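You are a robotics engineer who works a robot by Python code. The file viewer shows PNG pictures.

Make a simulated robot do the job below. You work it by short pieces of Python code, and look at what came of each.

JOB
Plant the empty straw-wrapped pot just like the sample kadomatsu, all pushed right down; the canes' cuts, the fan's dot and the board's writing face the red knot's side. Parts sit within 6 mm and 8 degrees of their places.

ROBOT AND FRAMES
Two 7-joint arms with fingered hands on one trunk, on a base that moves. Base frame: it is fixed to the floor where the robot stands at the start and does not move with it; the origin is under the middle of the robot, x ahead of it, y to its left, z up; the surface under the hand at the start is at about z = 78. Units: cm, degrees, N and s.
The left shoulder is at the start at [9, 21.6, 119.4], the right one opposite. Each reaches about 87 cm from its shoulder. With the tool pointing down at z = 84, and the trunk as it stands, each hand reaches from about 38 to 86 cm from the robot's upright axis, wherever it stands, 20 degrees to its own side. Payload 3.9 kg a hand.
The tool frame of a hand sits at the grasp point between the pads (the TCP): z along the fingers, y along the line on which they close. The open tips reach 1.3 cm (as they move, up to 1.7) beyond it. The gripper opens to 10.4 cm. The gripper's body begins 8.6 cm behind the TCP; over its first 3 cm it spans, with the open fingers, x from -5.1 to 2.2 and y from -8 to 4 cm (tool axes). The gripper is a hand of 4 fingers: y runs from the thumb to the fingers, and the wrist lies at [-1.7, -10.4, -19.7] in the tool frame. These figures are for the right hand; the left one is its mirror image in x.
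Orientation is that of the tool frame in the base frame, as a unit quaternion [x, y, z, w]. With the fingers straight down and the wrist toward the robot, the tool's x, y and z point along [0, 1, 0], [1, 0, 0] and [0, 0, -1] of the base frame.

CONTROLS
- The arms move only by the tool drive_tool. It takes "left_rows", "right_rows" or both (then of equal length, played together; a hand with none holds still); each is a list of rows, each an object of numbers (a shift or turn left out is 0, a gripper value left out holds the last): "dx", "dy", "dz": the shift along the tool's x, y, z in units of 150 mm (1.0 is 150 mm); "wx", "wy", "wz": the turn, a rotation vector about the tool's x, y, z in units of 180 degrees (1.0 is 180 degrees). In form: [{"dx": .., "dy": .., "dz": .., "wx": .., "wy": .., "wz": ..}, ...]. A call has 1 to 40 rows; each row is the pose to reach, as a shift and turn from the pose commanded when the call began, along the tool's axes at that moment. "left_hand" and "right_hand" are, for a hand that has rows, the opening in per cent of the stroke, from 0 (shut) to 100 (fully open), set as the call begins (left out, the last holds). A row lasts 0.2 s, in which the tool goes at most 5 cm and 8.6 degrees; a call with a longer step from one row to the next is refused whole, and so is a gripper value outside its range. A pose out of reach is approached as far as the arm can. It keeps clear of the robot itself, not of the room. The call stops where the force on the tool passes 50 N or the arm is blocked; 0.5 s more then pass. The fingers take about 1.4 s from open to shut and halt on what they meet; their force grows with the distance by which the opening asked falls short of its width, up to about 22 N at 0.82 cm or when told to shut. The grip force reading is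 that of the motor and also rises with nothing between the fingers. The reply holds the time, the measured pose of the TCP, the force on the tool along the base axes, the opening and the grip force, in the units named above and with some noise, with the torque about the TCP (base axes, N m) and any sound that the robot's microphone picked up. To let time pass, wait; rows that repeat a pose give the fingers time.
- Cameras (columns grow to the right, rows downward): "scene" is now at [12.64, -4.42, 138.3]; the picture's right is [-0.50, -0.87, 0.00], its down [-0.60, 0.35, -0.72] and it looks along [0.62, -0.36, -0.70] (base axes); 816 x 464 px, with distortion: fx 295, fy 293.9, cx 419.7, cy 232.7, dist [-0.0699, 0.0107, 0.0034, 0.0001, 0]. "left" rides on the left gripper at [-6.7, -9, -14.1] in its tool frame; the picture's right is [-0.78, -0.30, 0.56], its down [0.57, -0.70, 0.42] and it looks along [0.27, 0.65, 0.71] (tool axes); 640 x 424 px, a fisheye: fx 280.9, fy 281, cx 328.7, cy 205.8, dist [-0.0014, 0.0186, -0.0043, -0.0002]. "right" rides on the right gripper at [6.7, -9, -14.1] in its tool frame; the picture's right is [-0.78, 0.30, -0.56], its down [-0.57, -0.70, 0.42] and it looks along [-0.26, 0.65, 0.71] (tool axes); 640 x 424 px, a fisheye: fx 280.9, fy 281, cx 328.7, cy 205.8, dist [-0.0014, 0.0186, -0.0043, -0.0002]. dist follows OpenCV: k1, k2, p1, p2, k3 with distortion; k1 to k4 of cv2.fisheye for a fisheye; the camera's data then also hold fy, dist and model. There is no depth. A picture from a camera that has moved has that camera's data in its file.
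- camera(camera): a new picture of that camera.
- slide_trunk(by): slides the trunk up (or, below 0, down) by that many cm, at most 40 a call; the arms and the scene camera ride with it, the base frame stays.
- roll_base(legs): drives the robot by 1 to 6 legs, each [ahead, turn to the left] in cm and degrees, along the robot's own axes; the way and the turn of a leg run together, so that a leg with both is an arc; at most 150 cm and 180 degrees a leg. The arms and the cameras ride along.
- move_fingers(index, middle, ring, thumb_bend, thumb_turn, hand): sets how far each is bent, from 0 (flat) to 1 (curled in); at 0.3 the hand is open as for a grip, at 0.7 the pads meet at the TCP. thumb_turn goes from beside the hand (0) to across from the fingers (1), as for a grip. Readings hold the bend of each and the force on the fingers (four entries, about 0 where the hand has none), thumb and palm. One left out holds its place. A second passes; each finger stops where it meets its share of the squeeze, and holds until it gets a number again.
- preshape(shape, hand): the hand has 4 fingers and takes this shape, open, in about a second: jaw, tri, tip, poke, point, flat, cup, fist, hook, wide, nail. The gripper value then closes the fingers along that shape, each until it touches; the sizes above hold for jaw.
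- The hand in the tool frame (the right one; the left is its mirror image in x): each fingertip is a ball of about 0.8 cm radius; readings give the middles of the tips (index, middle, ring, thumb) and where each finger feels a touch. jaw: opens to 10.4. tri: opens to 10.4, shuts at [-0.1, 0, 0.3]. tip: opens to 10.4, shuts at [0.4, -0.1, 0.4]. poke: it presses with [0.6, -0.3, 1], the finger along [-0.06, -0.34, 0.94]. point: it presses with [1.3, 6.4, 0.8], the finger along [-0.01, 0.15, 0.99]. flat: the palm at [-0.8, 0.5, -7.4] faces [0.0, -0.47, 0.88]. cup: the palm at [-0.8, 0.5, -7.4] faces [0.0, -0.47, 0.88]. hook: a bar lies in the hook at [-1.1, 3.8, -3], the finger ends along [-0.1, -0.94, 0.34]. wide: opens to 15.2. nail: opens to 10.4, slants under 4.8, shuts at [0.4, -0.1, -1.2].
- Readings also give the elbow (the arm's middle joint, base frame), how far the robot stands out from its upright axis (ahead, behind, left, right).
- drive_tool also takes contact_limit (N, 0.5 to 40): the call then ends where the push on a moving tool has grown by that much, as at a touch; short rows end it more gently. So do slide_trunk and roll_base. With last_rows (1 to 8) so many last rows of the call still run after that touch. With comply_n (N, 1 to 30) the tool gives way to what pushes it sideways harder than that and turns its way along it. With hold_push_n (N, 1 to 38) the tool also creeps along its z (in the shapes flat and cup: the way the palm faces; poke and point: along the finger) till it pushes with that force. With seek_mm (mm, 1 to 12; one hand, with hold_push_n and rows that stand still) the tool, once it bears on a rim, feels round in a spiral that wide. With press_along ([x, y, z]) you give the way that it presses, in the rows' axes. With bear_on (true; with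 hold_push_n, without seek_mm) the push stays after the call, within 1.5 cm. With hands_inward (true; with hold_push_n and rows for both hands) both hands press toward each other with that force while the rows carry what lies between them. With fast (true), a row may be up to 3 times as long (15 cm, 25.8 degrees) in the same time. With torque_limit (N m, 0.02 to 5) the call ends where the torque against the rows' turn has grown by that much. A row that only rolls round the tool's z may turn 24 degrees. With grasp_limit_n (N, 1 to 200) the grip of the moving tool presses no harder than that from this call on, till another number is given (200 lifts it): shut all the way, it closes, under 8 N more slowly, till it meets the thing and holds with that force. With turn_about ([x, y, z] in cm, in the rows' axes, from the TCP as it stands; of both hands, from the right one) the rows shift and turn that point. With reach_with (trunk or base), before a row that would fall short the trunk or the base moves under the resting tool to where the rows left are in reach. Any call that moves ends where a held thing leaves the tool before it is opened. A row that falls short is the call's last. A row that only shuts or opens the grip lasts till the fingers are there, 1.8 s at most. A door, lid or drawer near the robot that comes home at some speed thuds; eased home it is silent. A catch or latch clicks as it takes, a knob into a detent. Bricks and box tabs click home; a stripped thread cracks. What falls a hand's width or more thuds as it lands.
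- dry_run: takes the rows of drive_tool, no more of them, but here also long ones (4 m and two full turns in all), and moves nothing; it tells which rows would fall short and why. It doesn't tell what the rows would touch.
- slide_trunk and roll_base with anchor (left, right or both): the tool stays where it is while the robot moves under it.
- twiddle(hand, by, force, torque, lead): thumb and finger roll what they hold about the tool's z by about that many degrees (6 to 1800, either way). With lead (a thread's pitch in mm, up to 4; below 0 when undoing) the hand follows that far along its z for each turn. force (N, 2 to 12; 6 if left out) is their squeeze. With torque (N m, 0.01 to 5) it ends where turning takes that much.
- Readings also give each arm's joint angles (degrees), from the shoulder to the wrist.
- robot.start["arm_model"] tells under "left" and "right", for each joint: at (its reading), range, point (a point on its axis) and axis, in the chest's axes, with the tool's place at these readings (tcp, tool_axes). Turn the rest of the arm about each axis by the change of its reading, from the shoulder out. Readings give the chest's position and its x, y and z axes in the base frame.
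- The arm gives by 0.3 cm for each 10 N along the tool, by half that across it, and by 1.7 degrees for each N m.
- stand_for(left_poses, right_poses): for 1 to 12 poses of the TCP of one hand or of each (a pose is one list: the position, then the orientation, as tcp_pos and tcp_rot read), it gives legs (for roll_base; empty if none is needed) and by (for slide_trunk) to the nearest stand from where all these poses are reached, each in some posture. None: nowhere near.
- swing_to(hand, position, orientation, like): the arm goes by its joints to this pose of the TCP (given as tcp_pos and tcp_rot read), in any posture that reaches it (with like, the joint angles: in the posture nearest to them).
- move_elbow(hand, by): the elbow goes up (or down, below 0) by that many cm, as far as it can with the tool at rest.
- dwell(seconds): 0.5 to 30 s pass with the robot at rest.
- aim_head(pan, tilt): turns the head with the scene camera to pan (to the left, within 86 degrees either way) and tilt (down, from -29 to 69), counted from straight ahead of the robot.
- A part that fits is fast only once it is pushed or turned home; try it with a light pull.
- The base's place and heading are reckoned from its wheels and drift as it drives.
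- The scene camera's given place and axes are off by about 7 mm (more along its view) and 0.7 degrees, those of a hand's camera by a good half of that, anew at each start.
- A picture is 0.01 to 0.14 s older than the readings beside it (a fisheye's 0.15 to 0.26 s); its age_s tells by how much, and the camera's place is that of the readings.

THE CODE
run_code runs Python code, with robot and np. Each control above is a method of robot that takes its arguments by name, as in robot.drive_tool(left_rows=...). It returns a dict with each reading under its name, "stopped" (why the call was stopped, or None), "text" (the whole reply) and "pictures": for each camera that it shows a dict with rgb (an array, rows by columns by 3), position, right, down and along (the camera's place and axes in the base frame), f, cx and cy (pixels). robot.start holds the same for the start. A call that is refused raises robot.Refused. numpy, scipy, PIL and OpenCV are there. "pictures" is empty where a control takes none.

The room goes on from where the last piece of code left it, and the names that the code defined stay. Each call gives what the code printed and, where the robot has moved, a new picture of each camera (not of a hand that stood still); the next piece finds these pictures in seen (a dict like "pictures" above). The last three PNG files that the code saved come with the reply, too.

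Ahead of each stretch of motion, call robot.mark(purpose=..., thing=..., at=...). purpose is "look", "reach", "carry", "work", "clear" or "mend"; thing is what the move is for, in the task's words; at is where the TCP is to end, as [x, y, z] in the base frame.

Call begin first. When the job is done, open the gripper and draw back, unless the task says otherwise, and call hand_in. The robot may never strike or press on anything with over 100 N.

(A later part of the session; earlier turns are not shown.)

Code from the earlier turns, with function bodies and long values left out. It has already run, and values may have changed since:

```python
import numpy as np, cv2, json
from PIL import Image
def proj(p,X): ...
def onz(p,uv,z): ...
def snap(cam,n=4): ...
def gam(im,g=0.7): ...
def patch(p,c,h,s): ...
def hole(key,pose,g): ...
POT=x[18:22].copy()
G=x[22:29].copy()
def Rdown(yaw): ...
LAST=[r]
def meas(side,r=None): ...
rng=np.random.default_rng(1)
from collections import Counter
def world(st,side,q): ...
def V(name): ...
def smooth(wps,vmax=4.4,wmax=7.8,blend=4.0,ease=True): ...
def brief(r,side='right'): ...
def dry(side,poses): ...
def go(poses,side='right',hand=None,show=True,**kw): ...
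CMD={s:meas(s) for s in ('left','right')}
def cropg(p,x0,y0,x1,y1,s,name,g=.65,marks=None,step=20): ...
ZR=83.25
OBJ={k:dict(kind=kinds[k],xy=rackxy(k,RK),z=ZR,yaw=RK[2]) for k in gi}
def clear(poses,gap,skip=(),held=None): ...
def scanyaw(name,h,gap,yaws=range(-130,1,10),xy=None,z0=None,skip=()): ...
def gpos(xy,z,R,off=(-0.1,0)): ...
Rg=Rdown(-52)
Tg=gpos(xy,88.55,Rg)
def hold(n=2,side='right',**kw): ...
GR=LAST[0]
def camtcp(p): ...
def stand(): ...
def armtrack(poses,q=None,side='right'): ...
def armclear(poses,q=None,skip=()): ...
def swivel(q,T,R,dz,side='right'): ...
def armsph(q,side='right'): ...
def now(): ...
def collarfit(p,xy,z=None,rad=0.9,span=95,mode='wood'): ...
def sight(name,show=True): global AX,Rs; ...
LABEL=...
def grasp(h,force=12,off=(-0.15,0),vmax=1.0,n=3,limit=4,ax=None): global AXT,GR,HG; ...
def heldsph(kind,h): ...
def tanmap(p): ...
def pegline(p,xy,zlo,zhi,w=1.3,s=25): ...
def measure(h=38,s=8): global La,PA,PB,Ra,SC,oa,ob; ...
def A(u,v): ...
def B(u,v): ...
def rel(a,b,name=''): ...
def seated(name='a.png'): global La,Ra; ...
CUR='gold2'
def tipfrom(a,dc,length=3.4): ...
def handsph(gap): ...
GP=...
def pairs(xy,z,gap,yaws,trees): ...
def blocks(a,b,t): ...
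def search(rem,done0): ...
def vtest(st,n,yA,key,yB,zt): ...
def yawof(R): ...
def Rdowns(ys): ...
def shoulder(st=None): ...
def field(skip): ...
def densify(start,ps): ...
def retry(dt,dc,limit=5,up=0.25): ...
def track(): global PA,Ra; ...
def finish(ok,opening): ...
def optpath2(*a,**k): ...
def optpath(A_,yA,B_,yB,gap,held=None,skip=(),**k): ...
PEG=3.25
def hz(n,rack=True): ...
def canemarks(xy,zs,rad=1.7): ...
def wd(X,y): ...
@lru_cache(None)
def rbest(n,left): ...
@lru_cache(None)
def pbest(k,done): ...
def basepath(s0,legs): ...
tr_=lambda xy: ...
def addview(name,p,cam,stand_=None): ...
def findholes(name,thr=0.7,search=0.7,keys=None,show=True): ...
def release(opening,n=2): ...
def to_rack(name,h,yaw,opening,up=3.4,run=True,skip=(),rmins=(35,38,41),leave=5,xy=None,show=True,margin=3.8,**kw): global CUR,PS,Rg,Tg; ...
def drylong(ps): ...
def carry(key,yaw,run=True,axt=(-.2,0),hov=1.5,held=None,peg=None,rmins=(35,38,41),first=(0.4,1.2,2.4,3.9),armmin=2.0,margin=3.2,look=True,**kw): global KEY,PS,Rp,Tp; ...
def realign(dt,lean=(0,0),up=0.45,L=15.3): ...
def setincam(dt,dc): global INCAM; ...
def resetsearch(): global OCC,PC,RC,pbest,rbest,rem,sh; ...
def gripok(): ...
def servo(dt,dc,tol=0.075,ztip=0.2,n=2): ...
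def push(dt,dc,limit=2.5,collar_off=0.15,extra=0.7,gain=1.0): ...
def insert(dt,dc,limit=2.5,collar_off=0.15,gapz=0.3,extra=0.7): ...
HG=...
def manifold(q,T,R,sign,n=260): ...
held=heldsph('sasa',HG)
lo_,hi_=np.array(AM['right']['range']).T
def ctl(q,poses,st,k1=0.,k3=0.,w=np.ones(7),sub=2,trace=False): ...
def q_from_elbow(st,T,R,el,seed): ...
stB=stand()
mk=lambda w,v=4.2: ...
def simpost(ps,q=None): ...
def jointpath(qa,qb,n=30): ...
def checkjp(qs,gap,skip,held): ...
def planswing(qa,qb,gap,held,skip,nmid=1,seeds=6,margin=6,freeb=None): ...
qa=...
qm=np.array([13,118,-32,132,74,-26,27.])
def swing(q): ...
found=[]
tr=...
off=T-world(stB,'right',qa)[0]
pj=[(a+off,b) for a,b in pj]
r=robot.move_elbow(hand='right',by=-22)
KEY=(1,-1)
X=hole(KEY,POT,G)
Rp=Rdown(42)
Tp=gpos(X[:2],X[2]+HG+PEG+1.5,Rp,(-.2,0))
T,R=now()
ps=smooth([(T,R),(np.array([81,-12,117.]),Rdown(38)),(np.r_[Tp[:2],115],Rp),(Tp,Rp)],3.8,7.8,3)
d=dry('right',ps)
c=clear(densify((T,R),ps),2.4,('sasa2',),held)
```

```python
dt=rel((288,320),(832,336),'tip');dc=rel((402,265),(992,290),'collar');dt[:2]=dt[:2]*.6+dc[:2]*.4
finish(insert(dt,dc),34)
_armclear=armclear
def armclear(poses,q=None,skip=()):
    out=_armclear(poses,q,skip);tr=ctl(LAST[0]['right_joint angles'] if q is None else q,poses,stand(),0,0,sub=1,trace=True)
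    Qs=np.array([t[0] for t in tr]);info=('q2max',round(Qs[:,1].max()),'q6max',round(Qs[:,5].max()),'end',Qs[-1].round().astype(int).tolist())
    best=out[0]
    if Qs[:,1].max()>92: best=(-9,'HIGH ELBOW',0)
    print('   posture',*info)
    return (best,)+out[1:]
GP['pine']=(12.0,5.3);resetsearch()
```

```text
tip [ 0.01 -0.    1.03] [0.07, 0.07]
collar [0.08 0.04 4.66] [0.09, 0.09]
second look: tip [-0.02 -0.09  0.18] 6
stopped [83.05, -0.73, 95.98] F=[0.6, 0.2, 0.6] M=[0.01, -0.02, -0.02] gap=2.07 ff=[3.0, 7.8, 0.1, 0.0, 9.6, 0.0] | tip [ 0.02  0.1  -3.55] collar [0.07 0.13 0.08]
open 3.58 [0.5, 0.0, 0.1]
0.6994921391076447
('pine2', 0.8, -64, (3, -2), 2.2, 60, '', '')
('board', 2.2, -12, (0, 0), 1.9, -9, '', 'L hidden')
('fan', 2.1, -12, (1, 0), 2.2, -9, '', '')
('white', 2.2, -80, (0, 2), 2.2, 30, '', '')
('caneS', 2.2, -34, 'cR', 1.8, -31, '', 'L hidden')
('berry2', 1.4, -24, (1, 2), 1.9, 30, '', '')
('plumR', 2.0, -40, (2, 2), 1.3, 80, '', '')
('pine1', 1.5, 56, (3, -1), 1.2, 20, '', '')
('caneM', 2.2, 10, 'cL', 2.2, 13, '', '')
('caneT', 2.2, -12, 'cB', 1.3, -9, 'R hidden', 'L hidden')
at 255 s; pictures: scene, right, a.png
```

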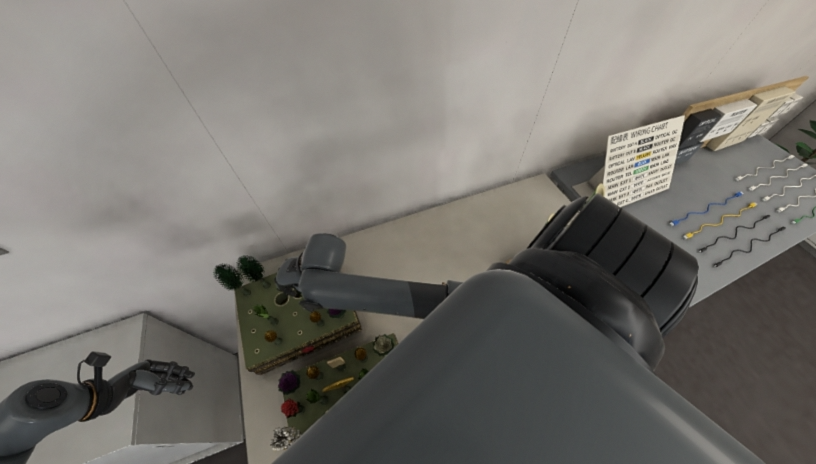

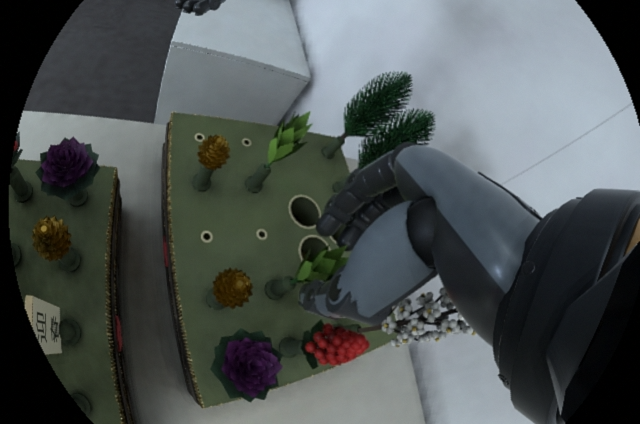

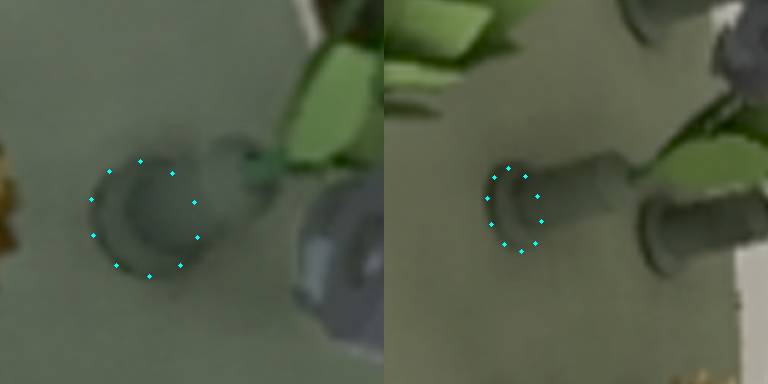

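```python
scanyaw('pine2',12.1,5.2,yaws=range(-76,-39,4))
to_rack('pine2',12.1,-60,51,leave=8,up=4.0,run=False)
```

```text
-76 (0.13, 'plumR', 0, [0.0, -3.5, -3.2])
-72 (0.34, 'plumR', 0, [0.0, -3.5, -3.2])
-68 (0.56, 'plumR', 0, [0.0, -3.5, -3.2])
-64 (0.78, 'plumR', 0, [0.0, -3.5, -3.2])
-60 (0.68, 'caneT', 3, [1.2, 4.0, -3.4])
-56 (0.61, 'caneT', 6, [1.2, 4.0, -3.4])
-52 (0.57, 'caneT', 5, [1.2, 4.0, -3.4])
-48 (0.57, 'caneT', 3, [1.2, 4.0, -3.4])
-44 (0.35, 'caneT', 6, [-1.1, 5.4, -3.3])
-40 (0.01, 'caneT', 4, [-1.1, 5.4, -3.3])
   posture q2max 36 q6max -52 end [-32, 0, 55, 104, 20, -52, 10]
[[83.0, -1.0, 106.0, 42.0], [85.0, -25.0, 114.0, 35.0], [78.0, -47.0, 116.0, 15.0], [63.0, -61.0, 118.0, -21.0], [51.0, -69.0, 115.0, -60.0]]
32 rows; every row is in reach | leave (1.92, 'berry1') | way (0.6, 'caneT', 81) | grip (0.6, 'caneT') | arm (11.3, 'caneM', 32)
at 255 s; pictures: scene
```

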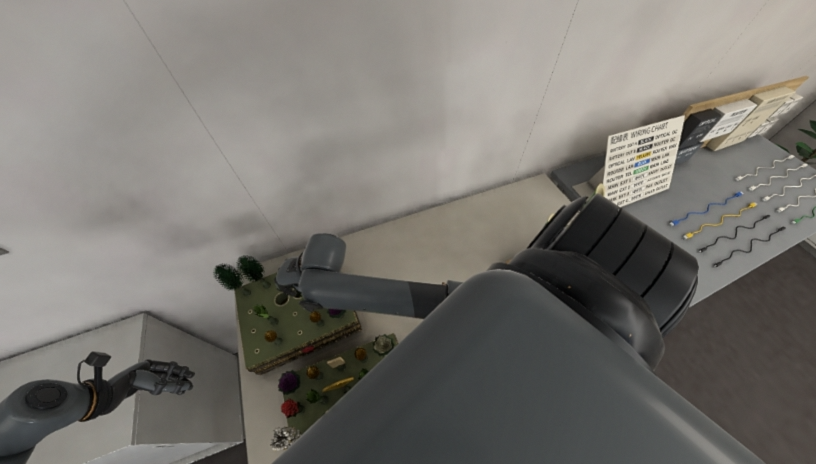

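```python
def reach_via(name,h,yaw,opening,via,up=4.0,vmax=4.2,run=True,slow=0):
    global Tg,Rg,CUR,PS
    o=OBJ[name];Rg=Rdown(yaw);Tg=gpos(o['xy'],ZR+h,Rg);T,R=now();CMD['right']=(T,R);g=opening*.104;g2=max(g,LAST[0]['right_finger_gap'])
    f=[(T+[0,0,z],R) for z in (0.6,1.8)];W=[(np.array(a,float),Rdown(b)) for a,b in via]+[(Tg+[0,0,up],Rg)]
    W[0]=(np.r_[T[:2],W[0][0][2]],R)
    ps=f+smooth([f[-1]]+W,vmax,8,3.5)
    dense=densify((T,R),ps);c=clear(dense[:15],g2,(CUR,));c2=clear(dense[12:],g,());c3=clear([(Tg+[0,0,z],Rg) for z in (0,1,2,3)],g,(name,));a=armclear(ps+[(Tg,Rg)])[0];d=drylong(ps+[(Tg,Rg)])
    c4=clear(dense[12:-9],g,(name,))
    print(len(ps),'rows;',d,'| leave',c[:2],'| way',c2[:3],c4[:3],'| grip',c3[:2],'| arm',a[:3])
    if run and 'every row' in d and c[0]>0.1 and c4[0]>0.9 and a[0]>1.5:
        robot.mark(purpose='reach',thing=LABEL[name]+' in the rack',at=[float(v) for v in Tg]);CUR=name
        go(ps,hand=opening);sight(name);return True
    return False
reach_via('pine2',12.1,-63,51,[([0,0,107],0),([85,-25,114],35),([78,-47,116],15),([62,-59,118],-25),([48,-66.5,115],-63),([48.8,-67.6,104],-63)],up=4.3)
```

```text
posture q2max 35 q6max -52 end [-30, 0, 56, 104, 17, -52, 13]
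32 rows; every row is in reach | leave (1.92, 'berry1') | way (0.69, 'caneT', 83) (3.35, 'plumW', 7) | grip (0.69, 'caneT') | arm (10.9, 'caneM', 32)
t=261.7 stop=None pos=[51.67, -68.85, 99.86] F=[0.3, 0.5, 0.1] M=[0.0, 0.0, 0.04] gap=5.14 ff=[0.0, 0.0, 0.0, 0.0, 0.1, 0.1]
collar [ 51.76 -67.71] vs model [0.37 0.94] fit 0.069 cam tcp [ 51.85 -68.9   99.75]
at 262 s; pictures: scene, right, a.png
```

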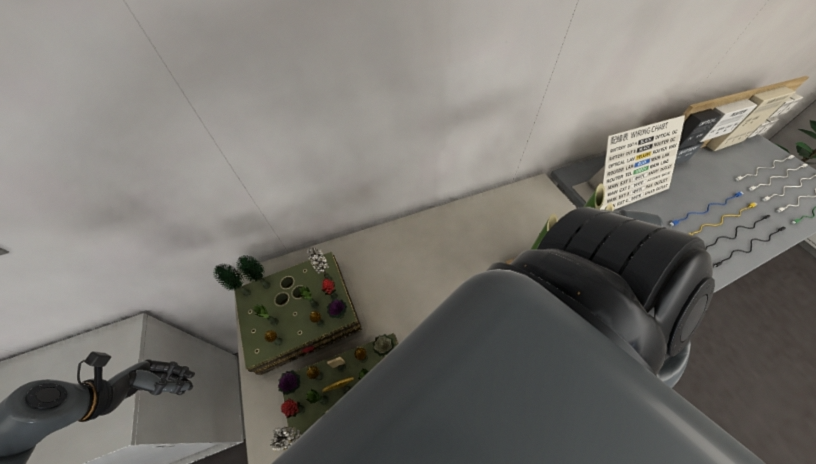

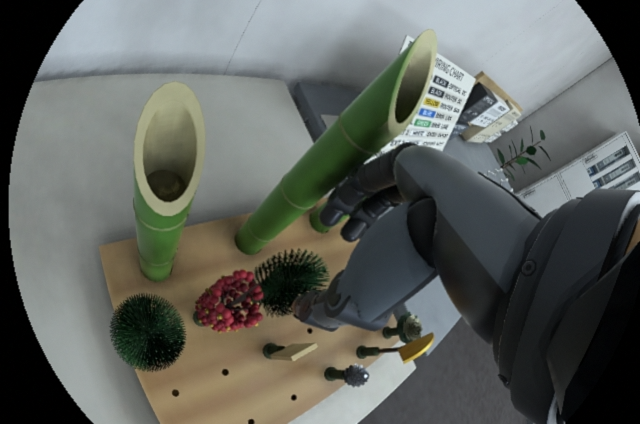

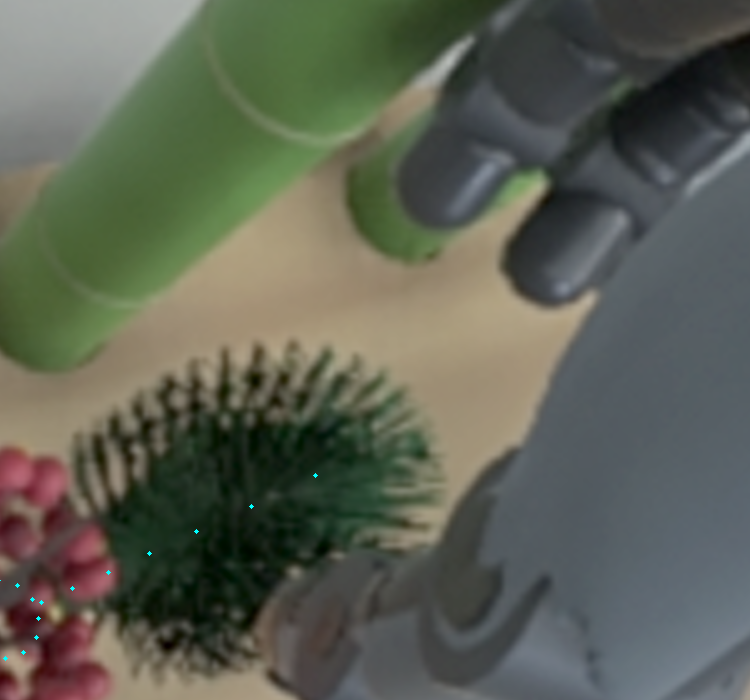

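```python
addview('RsP2',Rs,'right');p=V('RsP2')
for v in ('RsS2','RsG2','RsP'):
    print(v,[(n,collarfit(V(v),OBJ[n]['xy'])[0]-OBJ[n]['xy']) for n in ('pine2','plumR','pine1','board')])
print('here',[(n,collarfit(p,OBJ[n]['xy'])[0]-OBJ[n]['xy']) for n in ('board','silver','fan')])
AX=OBJ['pine2']['xy']+[0.15,0.05]
a=np.linspace(0,2*np.pi,16,endpoint=False)
m=proj(p,np.r_[np.c_[AX[0]+2.3*np.cos(a),AX[1]+2.3*np.sin(a),np.full(16,ZR+11)],[[AX[0],AX[1],ZR+z] for z in (7,9,11,13,15)]])
cropg(Rs,230,210,380,330,5,'a.png',marks=m);
```

```text
RsS2 [('pine2', array([-0.16, -0.  ])), ('plumR', array([-0.2 , -0.13])), ('pine1', array([-0.26, -0.24])), ('board', array([-0.04, -0.05]))]
RsG2 [('pine2', array([-0.4 ,  0.36])), ('plumR', array([-0.52,  0.15])), ('pine1', array([ 0.11, -0.06])), ('board', array([-0.28,  0.28]))]
RsP [('pine2', array([-0.16,  0.54])), ('plumR', array([-0.19,  0.41])), ('pine1', array([-0.26,  0.26])), ('board', array([0.  , 0.52]))]
here [('board', array([ 0.22, -0.16])), ('silver', array([ 0.34, -0.14])), ('fan', array([ 0.35, -0.08]))]
at 262 s; pictures: a.png
```

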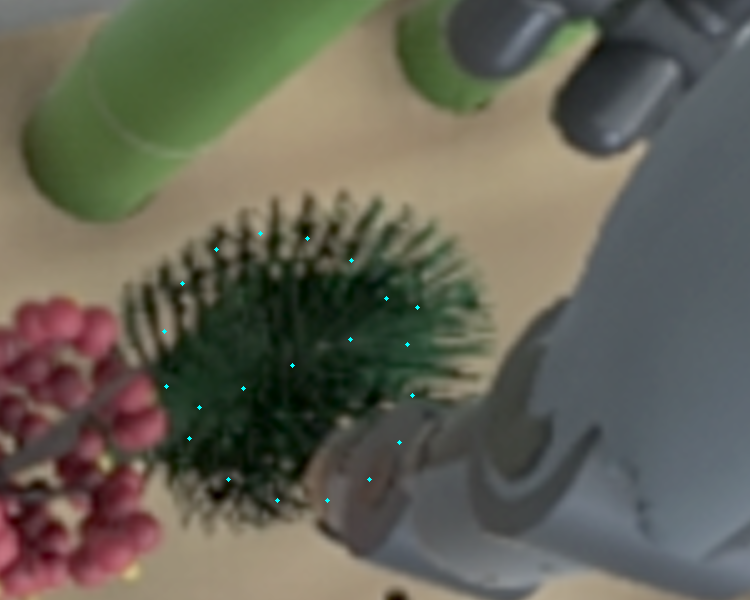

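```python
AX=OBJ['pine2']['xy']+[0.12,-0.05]
ok=grasp(12.0,n=4,limit=3)
if ok and gripok():
    HG=LAST[0]['right_tcp_pos'][2]-ZR;carry((3,-2),60,run=False)
    for y in (40,50,60,70,80): print(y,clear([(hole((3,-2),POT,G)+[0,0,HG+z],Rdown(y)) for z in (0,2,4,6)],5.3,('pine2',))[:2],end=' ')
```

```text
t=264.1 stop=None pos=[51.54, -68.48, 95.29] F=[0.1, 0.2, -1.6] M=[0.02, -0.03, 0.04] gap=5.14 ff=[0.0, 0.0, 0.0, 0.0, 0.1, 0.1]
t=265.8 stop=None pos=[51.55, -68.52, 95.29] F=[0.2, -0.2, 0.3] M=[-0.01, -0.01, -0.03] gap=4.05 ff=[6.0, 5.0, 0.0, 0.0, 10.6, 0.0] mean [-0.08, 0.02, -0.02]
tips [[0.85, 2.82, 0.49], [-1.08, 2.89, 0.35], [-2.95, -0.55, -6.3], [-0.1, -2.78, 0.21]] touch [[0.86, 2.32, 0.48], [-0.87, 2.42, 0.42], None, [-0.16, -2.17, 0.33]]
   posture q2max 55 q6max -53 end [23, 34, -35, 90, 53, -55, -19]
[[52.0, -69.0, 115.0, -63.0], [58.0, -63.0, 125.0, -23.0], [73.0, -52.0, 125.0, 12.0], [86.0, -33.0, 122.0, 37.0], [94.0, -8.0, 115.0, 60.0]]
34 rows; every row is in reach | way (0.75, 'caneT', 6, [1.2, 3.8, -3.4]) | seat (2.03, 'plumW') | arm (11.1, 'caneM', 0, [50.0, -56.0, 114.0])
40 (1.15, 'plumW') 50 (1.69, 'plumW') 60 (2.22, 'plumW') 70 (2.71, 'plumW') 80 (3.07, 'plumW')
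at 266 s; pictures: scene, right
```

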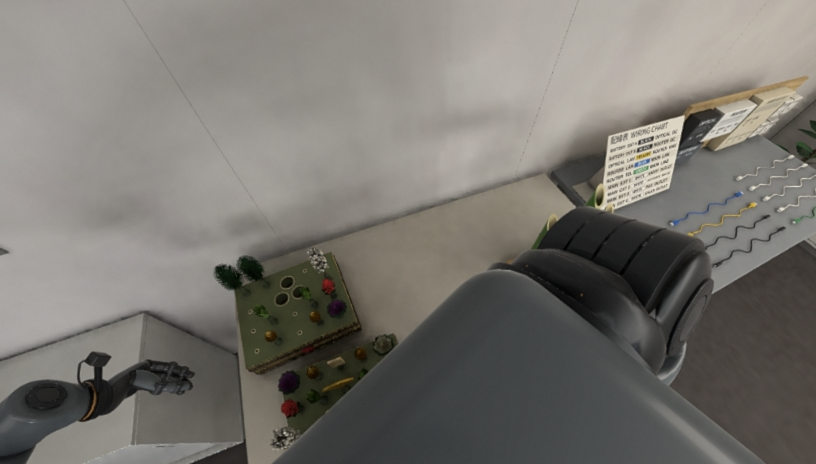

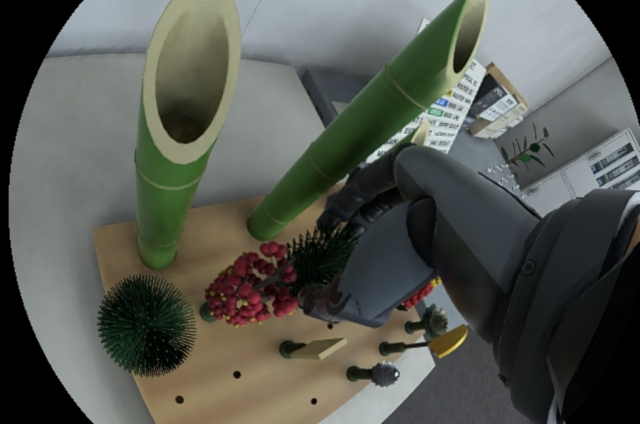

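```python
def runcarry(ps,look=True):
    robot.mark(purpose='carry',thing=LABEL[CUR]+' to its hole in the empty pot',at=[float(v) for v in hole(KEY,POT,G)+[0,0,HG]])
    r=go(ps);print('tips',r['right_fingertips'],'elbow',r['right_elbow'])
    if look: measure()
ps=PS[0];T,R=CMD['right'];bump={4:.4,5:.9,6:1,7:1,8:1,9:.8,10:.4}
ps=[(a+np.array([-1.2,0.2,0])*bump.get(i,0),b) for i,(a,b) in enumerate(ps)]
steps=[np.linalg.norm(a[0]-b[0]) for a,b in zip(ps[:-1],ps[1:])]
c=clear(densify((T,R),ps)[12:],4.3,('pine2',),heldsph('pine',HG));d=dry('right',ps);print(max(steps),c,d)
if max(steps)<4.98 and 'every' in d and c[0]>0.7: runcarry(ps)
```

```text
4.154503316135808 (0.92, 'caneT', 0, [1.2, 3.8, -3.4]) every row is in reach
t=273.1 stop=None pos=[94.02, -8.24, 103.92] F=[0.6, 0.1, -0.6] M=[0.01, -0.03, 0.0] gap=4.0 ff=[4.1, 3.7, 0.0, 0.0, 7.0, 0.0]
tips [[0.89, 2.79, 0.39], [-1.06, 2.81, 0.4], [-3.09, -0.41, -6.55], [-0.01, -2.94, 0.36]] elbow [60.4, -37.19, 122.79]
holes seen 7 8
at 273 s; pictures: scene, right, a.png
```

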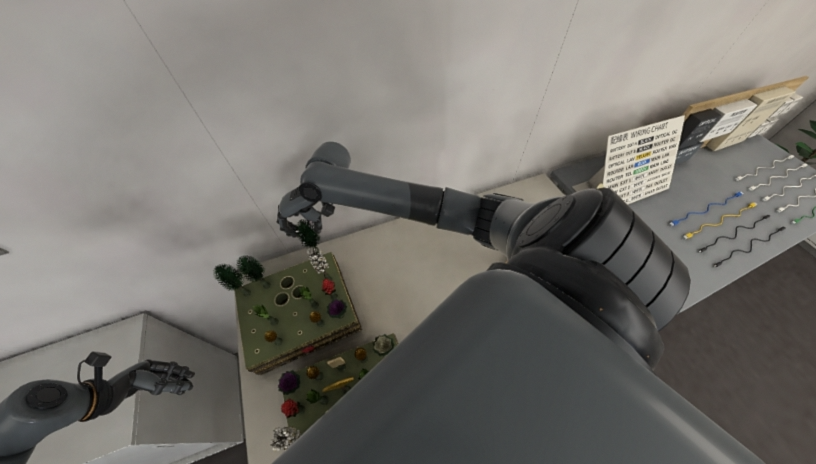

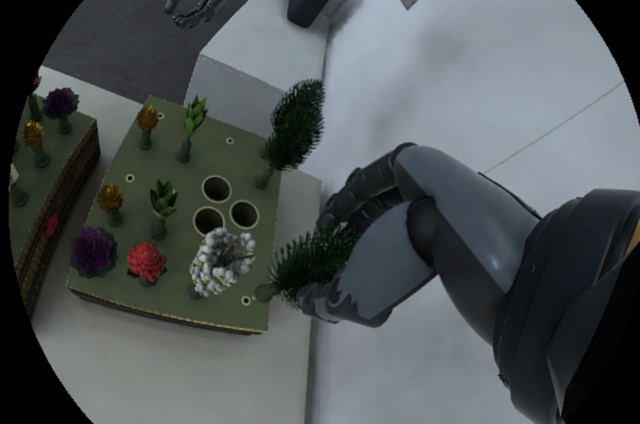

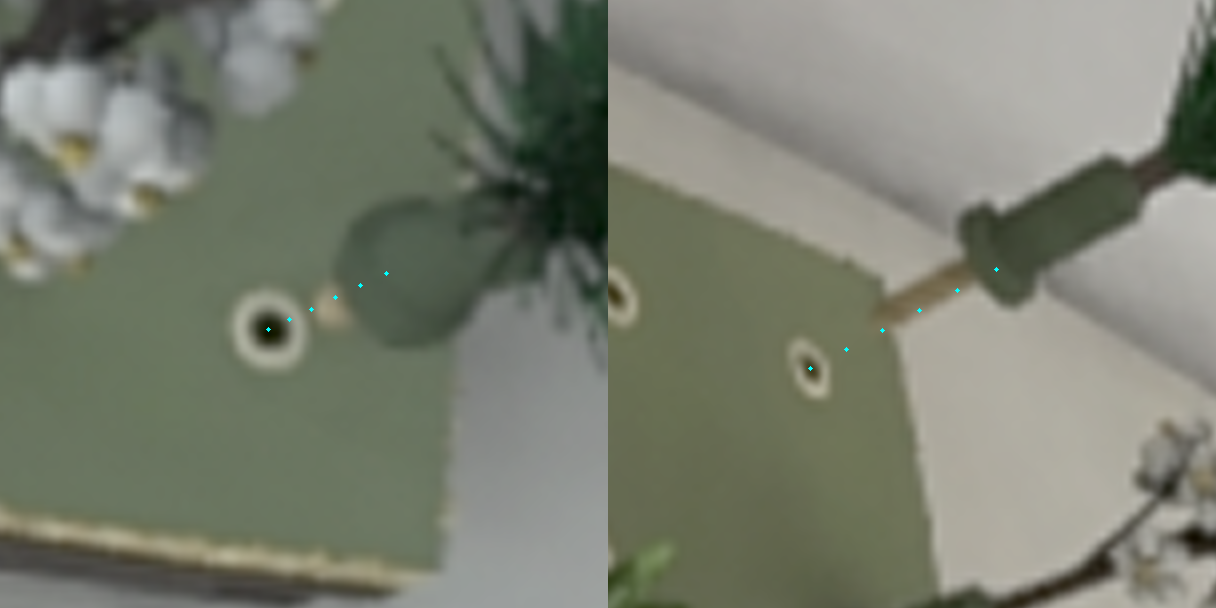

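```python
dt=rel((313,314),(868,322),'tip');dc=rel((407,272),(996,254),'collar');dt[:2]=dt[:2]*.6+dc[:2]*.4
finish(insert(dt,dc),51)
b=OBJ['board']['xy'];fn=OBJ['fan']['xy']
def topview(v,c,z,h=4,s=40):
    im=gam(np.clip(patch(V(v),np.r_[c,z],h,s),0,255).astype(np.uint8),.7);cv2.putText(im,v,(4,14),0,.45,(255,255,0),1);cv2.drawMarker(im,(h*s,h*s),(0,255,255),markerSize=6);return im
Image.fromarray(np.vstack([np.hstack([topview(v,b,ZR+8.7) for v in ('RsP4','RsPW','RsP3','RsS2')]),np.hstack([topview(v,fn,ZR+10) for v in ('RsS2','RsP3','RsP2','R3')])])).save('b.png')
```

```text
tip [ 0.2  -0.01  1.7 ] [0.07, 0.07]
collar [ 0.25 -0.    5.09] [0.0, 0.0]
second look: tip [-0.02  0.12  0.32] 5
  step: tip [-0.06  0.05  0.32]
stopped [93.87, -8.3, 98.99] F=[0.1, 0.0, 0.8] M=[0.01, 0.03, 0.01] gap=3.96 ff=[4.5, 5.0, 0.1, 0.0, 8.6, 0.0] | tip [ 0.06 -0.07 -3.19] collar [ 0.09 -0.06  0.2 ]
open 5.24 [-0.5, 0.6, -0.3]
at 280 s; pictures: scene, right, a.png, b.png
```

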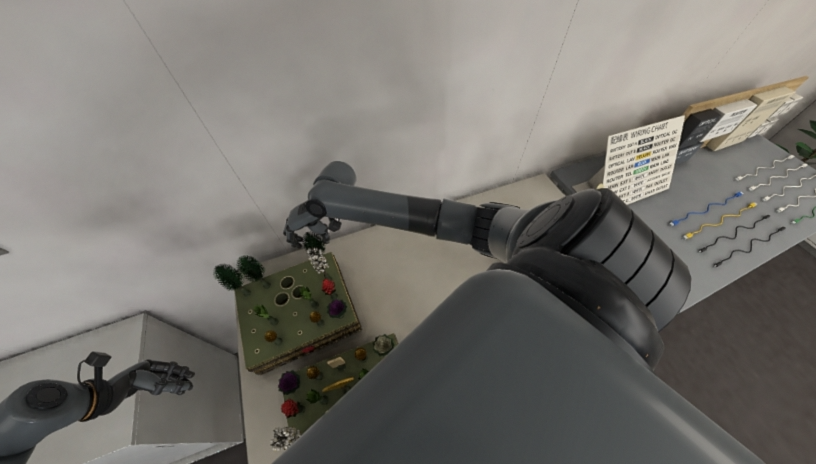

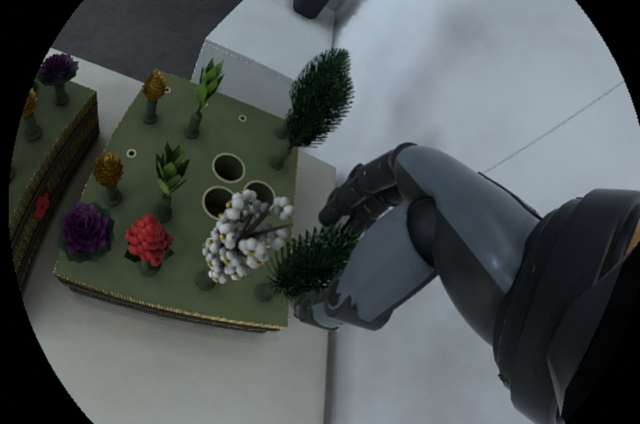

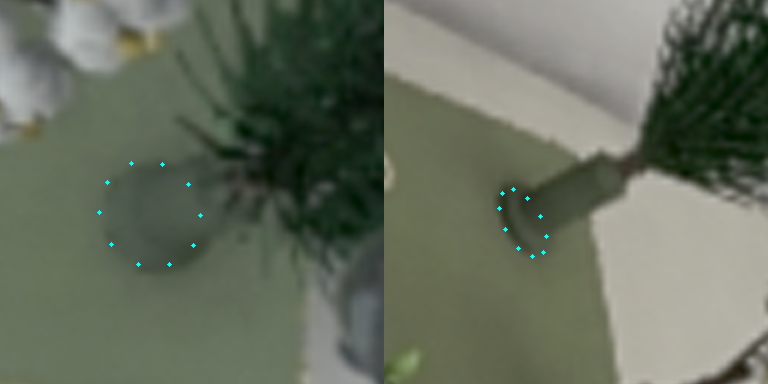

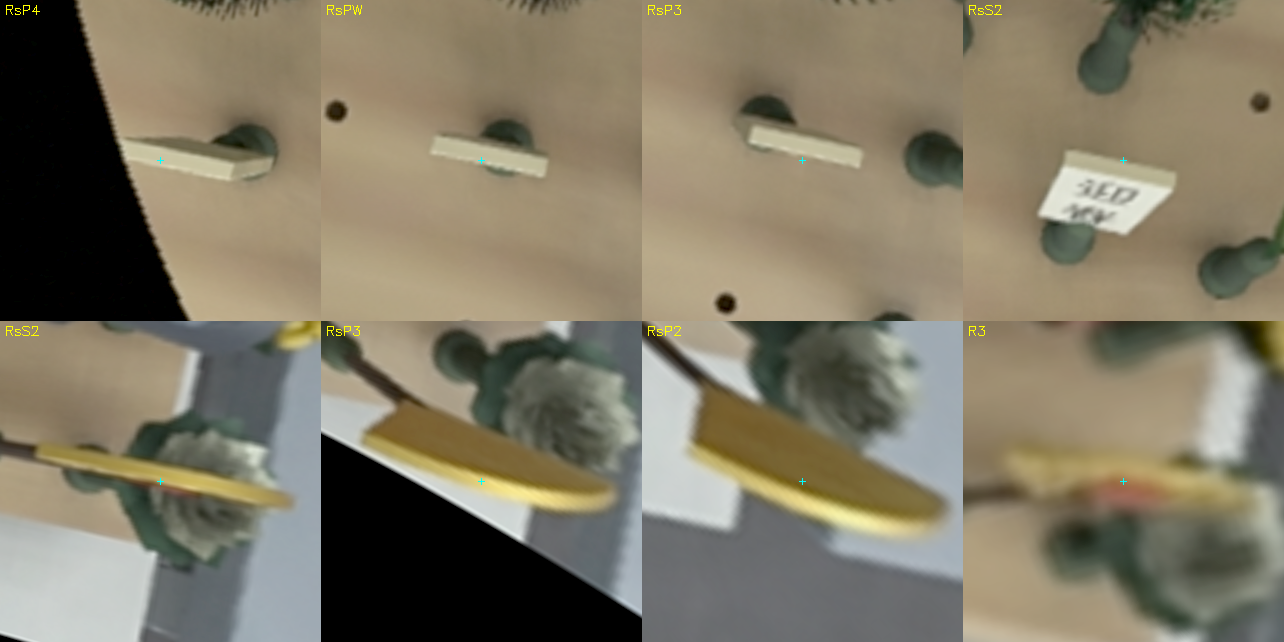

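```python
to_rack('board',7.4,-12,52,leave=8,up=3.4,run=False)
ps=PS;T,R=CMD['right']
# narrow the fingers only after they are above the planted pine: two calls would stop the arm, so check the wide way first
print(clear(densify((T,R),ps)[12:],5.3,('board',))[:3],clear([(Tg+[0,0,z],Rg) for z in (0,1,2,3)],2.0,('board',))[:2])
```

```text
posture q2max 57 q6max -49 end [-50, 18, 47, 86, 85, -49, -61]
[[94.0, -8.0, 108.0, 60.0], [84.0, -28.0, 110.0, 45.0], [70.0, -45.0, 110.0, 28.0], [54.0, -58.0, 109.0, 5.0], [45.0, -67.0, 103.0, -12.0]]
27 rows; every row is in reach | leave (2.13, 'plumW') | way (2.46, 'plumR', 66) | grip (2.46, 'plumR') | arm (13.0, 'plumW', 0)
(2.48, 'plumR', 68) (2.77, 'plumR')
at 280 s; pictures: scene
```

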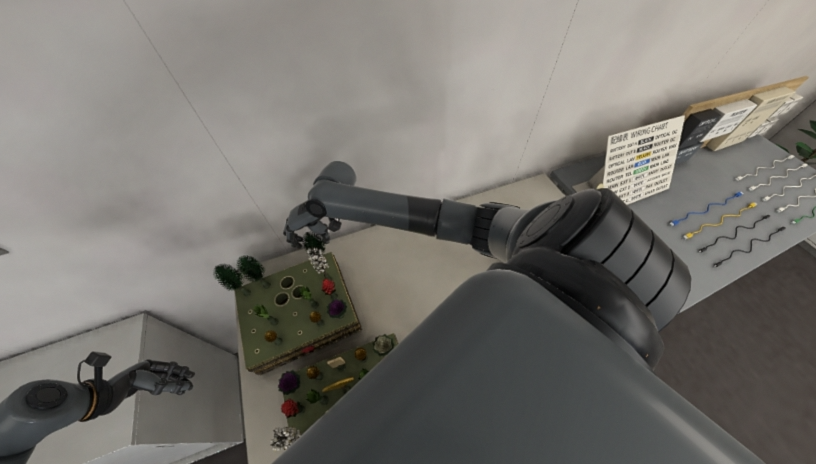

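```python
robot.mark(purpose='reach',thing='board in the rack',at=[float(v) for v in Tg]);CUR='board'
go(PS);sight('board');addview('RsBd',Rs,'right');print(LAST[0]['right_joint angles'])
```

```text
t=285.5 stop=None pos=[45.04, -67.21, 93.94] F=[-0.4, -0.2, -0.5] M=[-0.04, -0.01, 0.02] gap=5.26 ff=[0.0, 0.1, 0.1, 0.0, 0.0, 0.1]
collar [ 44.86 -67.22] vs model [-0.18  0.04] fit 0.011 cam tcp [ 45.19 -67.19  93.89]
[-46.0, 12.3, 57.1, 92.6, 76.8, -58.8, -58.3]
at 285 s; pictures: scene, right, a.png
```

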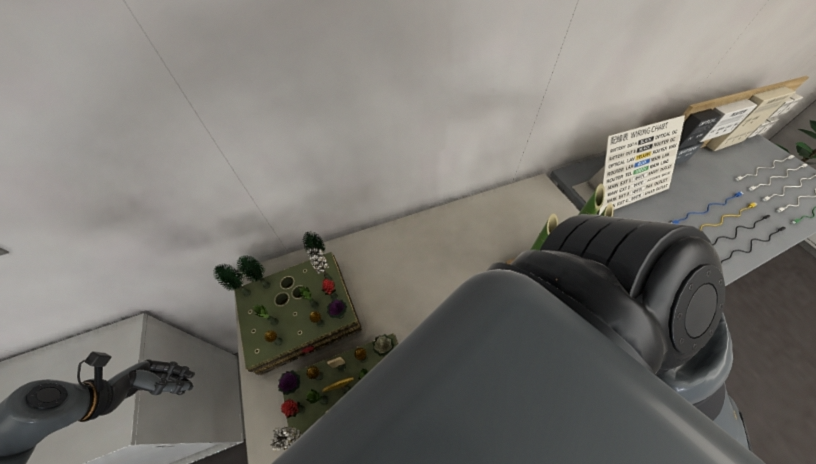

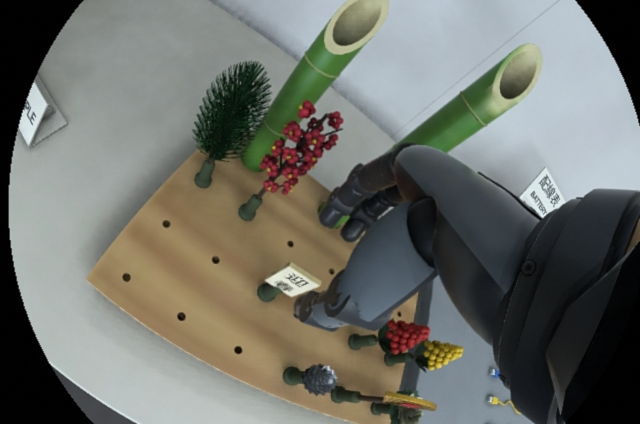

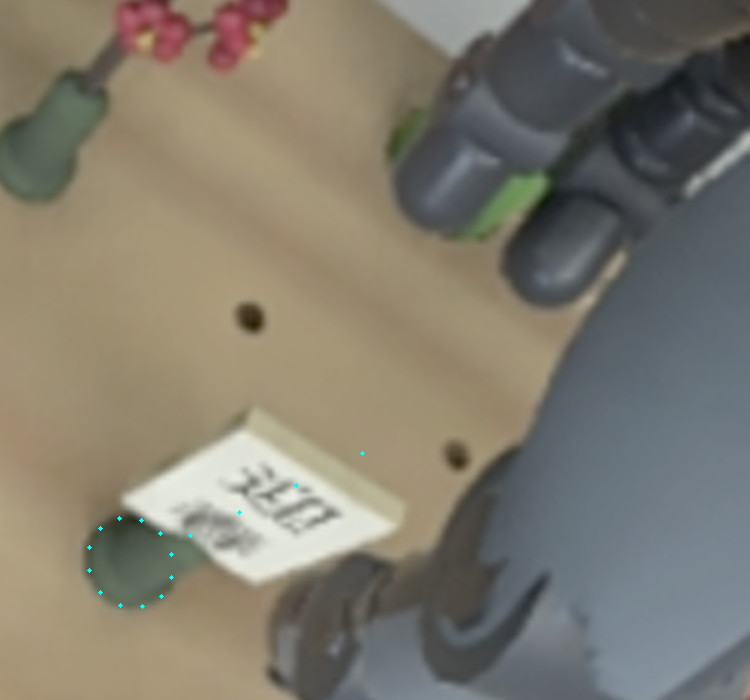

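```python
def grasp(h,force=12,off=(-0.15,0),vmax=1.0,n=3,limit=4,ax=None,opening=None):
    global GR,HG
    Tc,Rc_=camtcp(Rs);CMD['right']=(Tc,now()[1]);T=gpos(AX if ax is None else ax,ZR+h,Rg,off);HG=h
    r=go(smooth([CMD['right'],(T,Rg)],vmax=vmax),hand=opening,contact_limit=limit)
    if r['stopped']: return False
    r=hold(n,right_hand=0,grasp_limit_n=force);GR=r
    print(brief(r),'mean',r.get('right_mean force'));print('tips',r['right_fingertips'],'touch',r.get('right_touch'))
    return True
ok=grasp(6.9,force=10,off=(-0.2,0),ax=(AX+OBJ['board']['xy'])/2,n=4,limit=3,opening=22)
Rh=snap('right',4);addview('RhBd',Rh,'right');cropg(Rh,250,200,390,320,6,'a.png');
```

```text
t=287.6 stop=None pos=[44.88, -67.08, 90.4] F=[0.3, -0.2, -0.1] M=[-0.02, 0.02, -0.01] gap=2.39 ff=[0.1, 0.0, 0.0, 0.1, 0.1, 0.0]
t=289.7 stop=None pos=[44.88, -67.07, 90.4] F=[0.1, -0.3, 0.0] M=[-0.01, -0.02, -0.03] gap=0.24 ff=[4.1, 4.4, 0.0, 0.1, 8.2, 0.0] mean [0.04, 0.08, 0.02]
tips [[0.69, 0.77, 0.44], [-1.09, 0.47, 0.37], [-2.98, -0.66, -6.1], [-0.05, -1.08, 0.22]] touch [[0.81, 0.22, 0.46], [-1.08, -0.15, 0.32], None, [-0.05, -0.51, 0.18]]
at 290 s; pictures: scene, right, a.png
```

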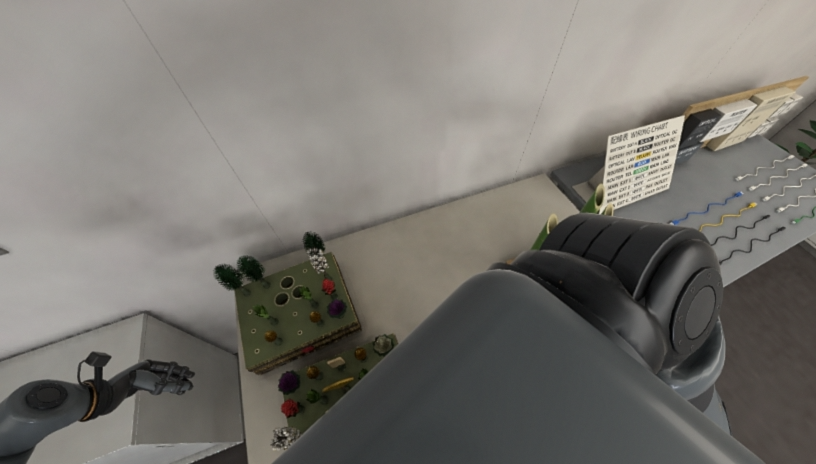

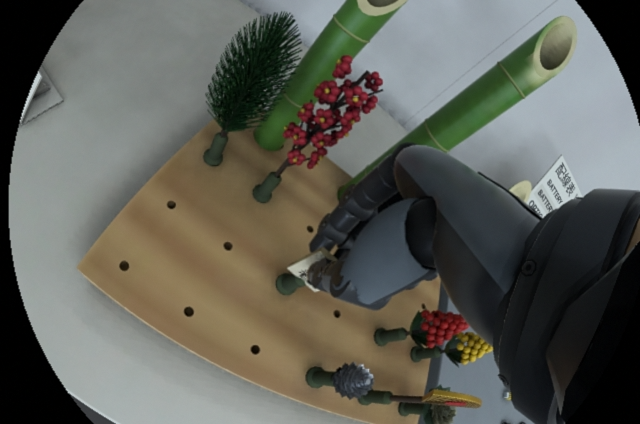

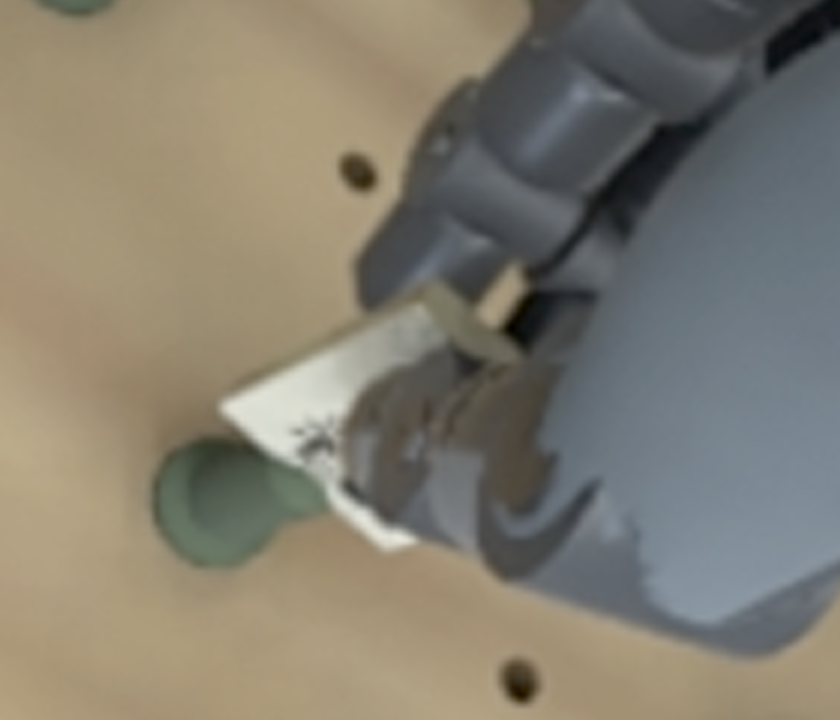

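```python
def edgeyaw(p,a,b,z):
    P=onz(p,[a,b],z);d=P[0]-P[1]
    if d[1]<0: d=-d
    return float(np.degrees(np.arctan2(-d[0],d[1]))),round(float(np.linalg.norm(d)),2),P.mean(0)
c6=lambda u,v:(250+u/6,200+v/6)
print('before',edgeyaw(V('RsBd'),(240+122/5,180+497/5),(240+256/5,180+585/5),ZR+2.8))
yb=edgeyaw(V('RhBd'),c6(220,407),c6(387,549),ZR+2.8);ytool=yawof(camtcp(Rh)[1]);print('now',yb,'tool',ytool,POT[3])
yplace=POT[3]+ytool-yb[0];HG=LAST[0]['right_tcp_pos'][2]-ZR;print(yplace,HG)
carry((0,0),yplace,run=False,axt=(-.2,-.2),hov=1.6)
```

```text
before (-13.64504435744211, 2.97, array([ 44.79, -67.32,  86.05]))
now (-21.436663628759614, 3.01, array([ 44.84, -67.55,  86.05])) tool -12.163520664724661 -8.802043443869712
0.47109952016524304 7.150000000000006
   posture q2max 78 q6max -56 end [33, 24, -81, 94, -2, -78, 99]
[[45.0, -67.0, 109.0, -12.0], [61.0, -60.0, 121.0, 0.0], [83.0, -44.0, 123.0, 13.0], [90.0, -19.0, 124.0, 12.0], [79.0, 6.0, 111.0, 0.0]]
38 rows; every row is in reach | way (3.12, 'plumR', 0, [1.1, 2.9, -3.8]) | seat (1.78, 'sasa2') | arm (5.4, 'scL', 42, [64.0, 3.0, 110.0])
at 290 s; pictures: scene
```

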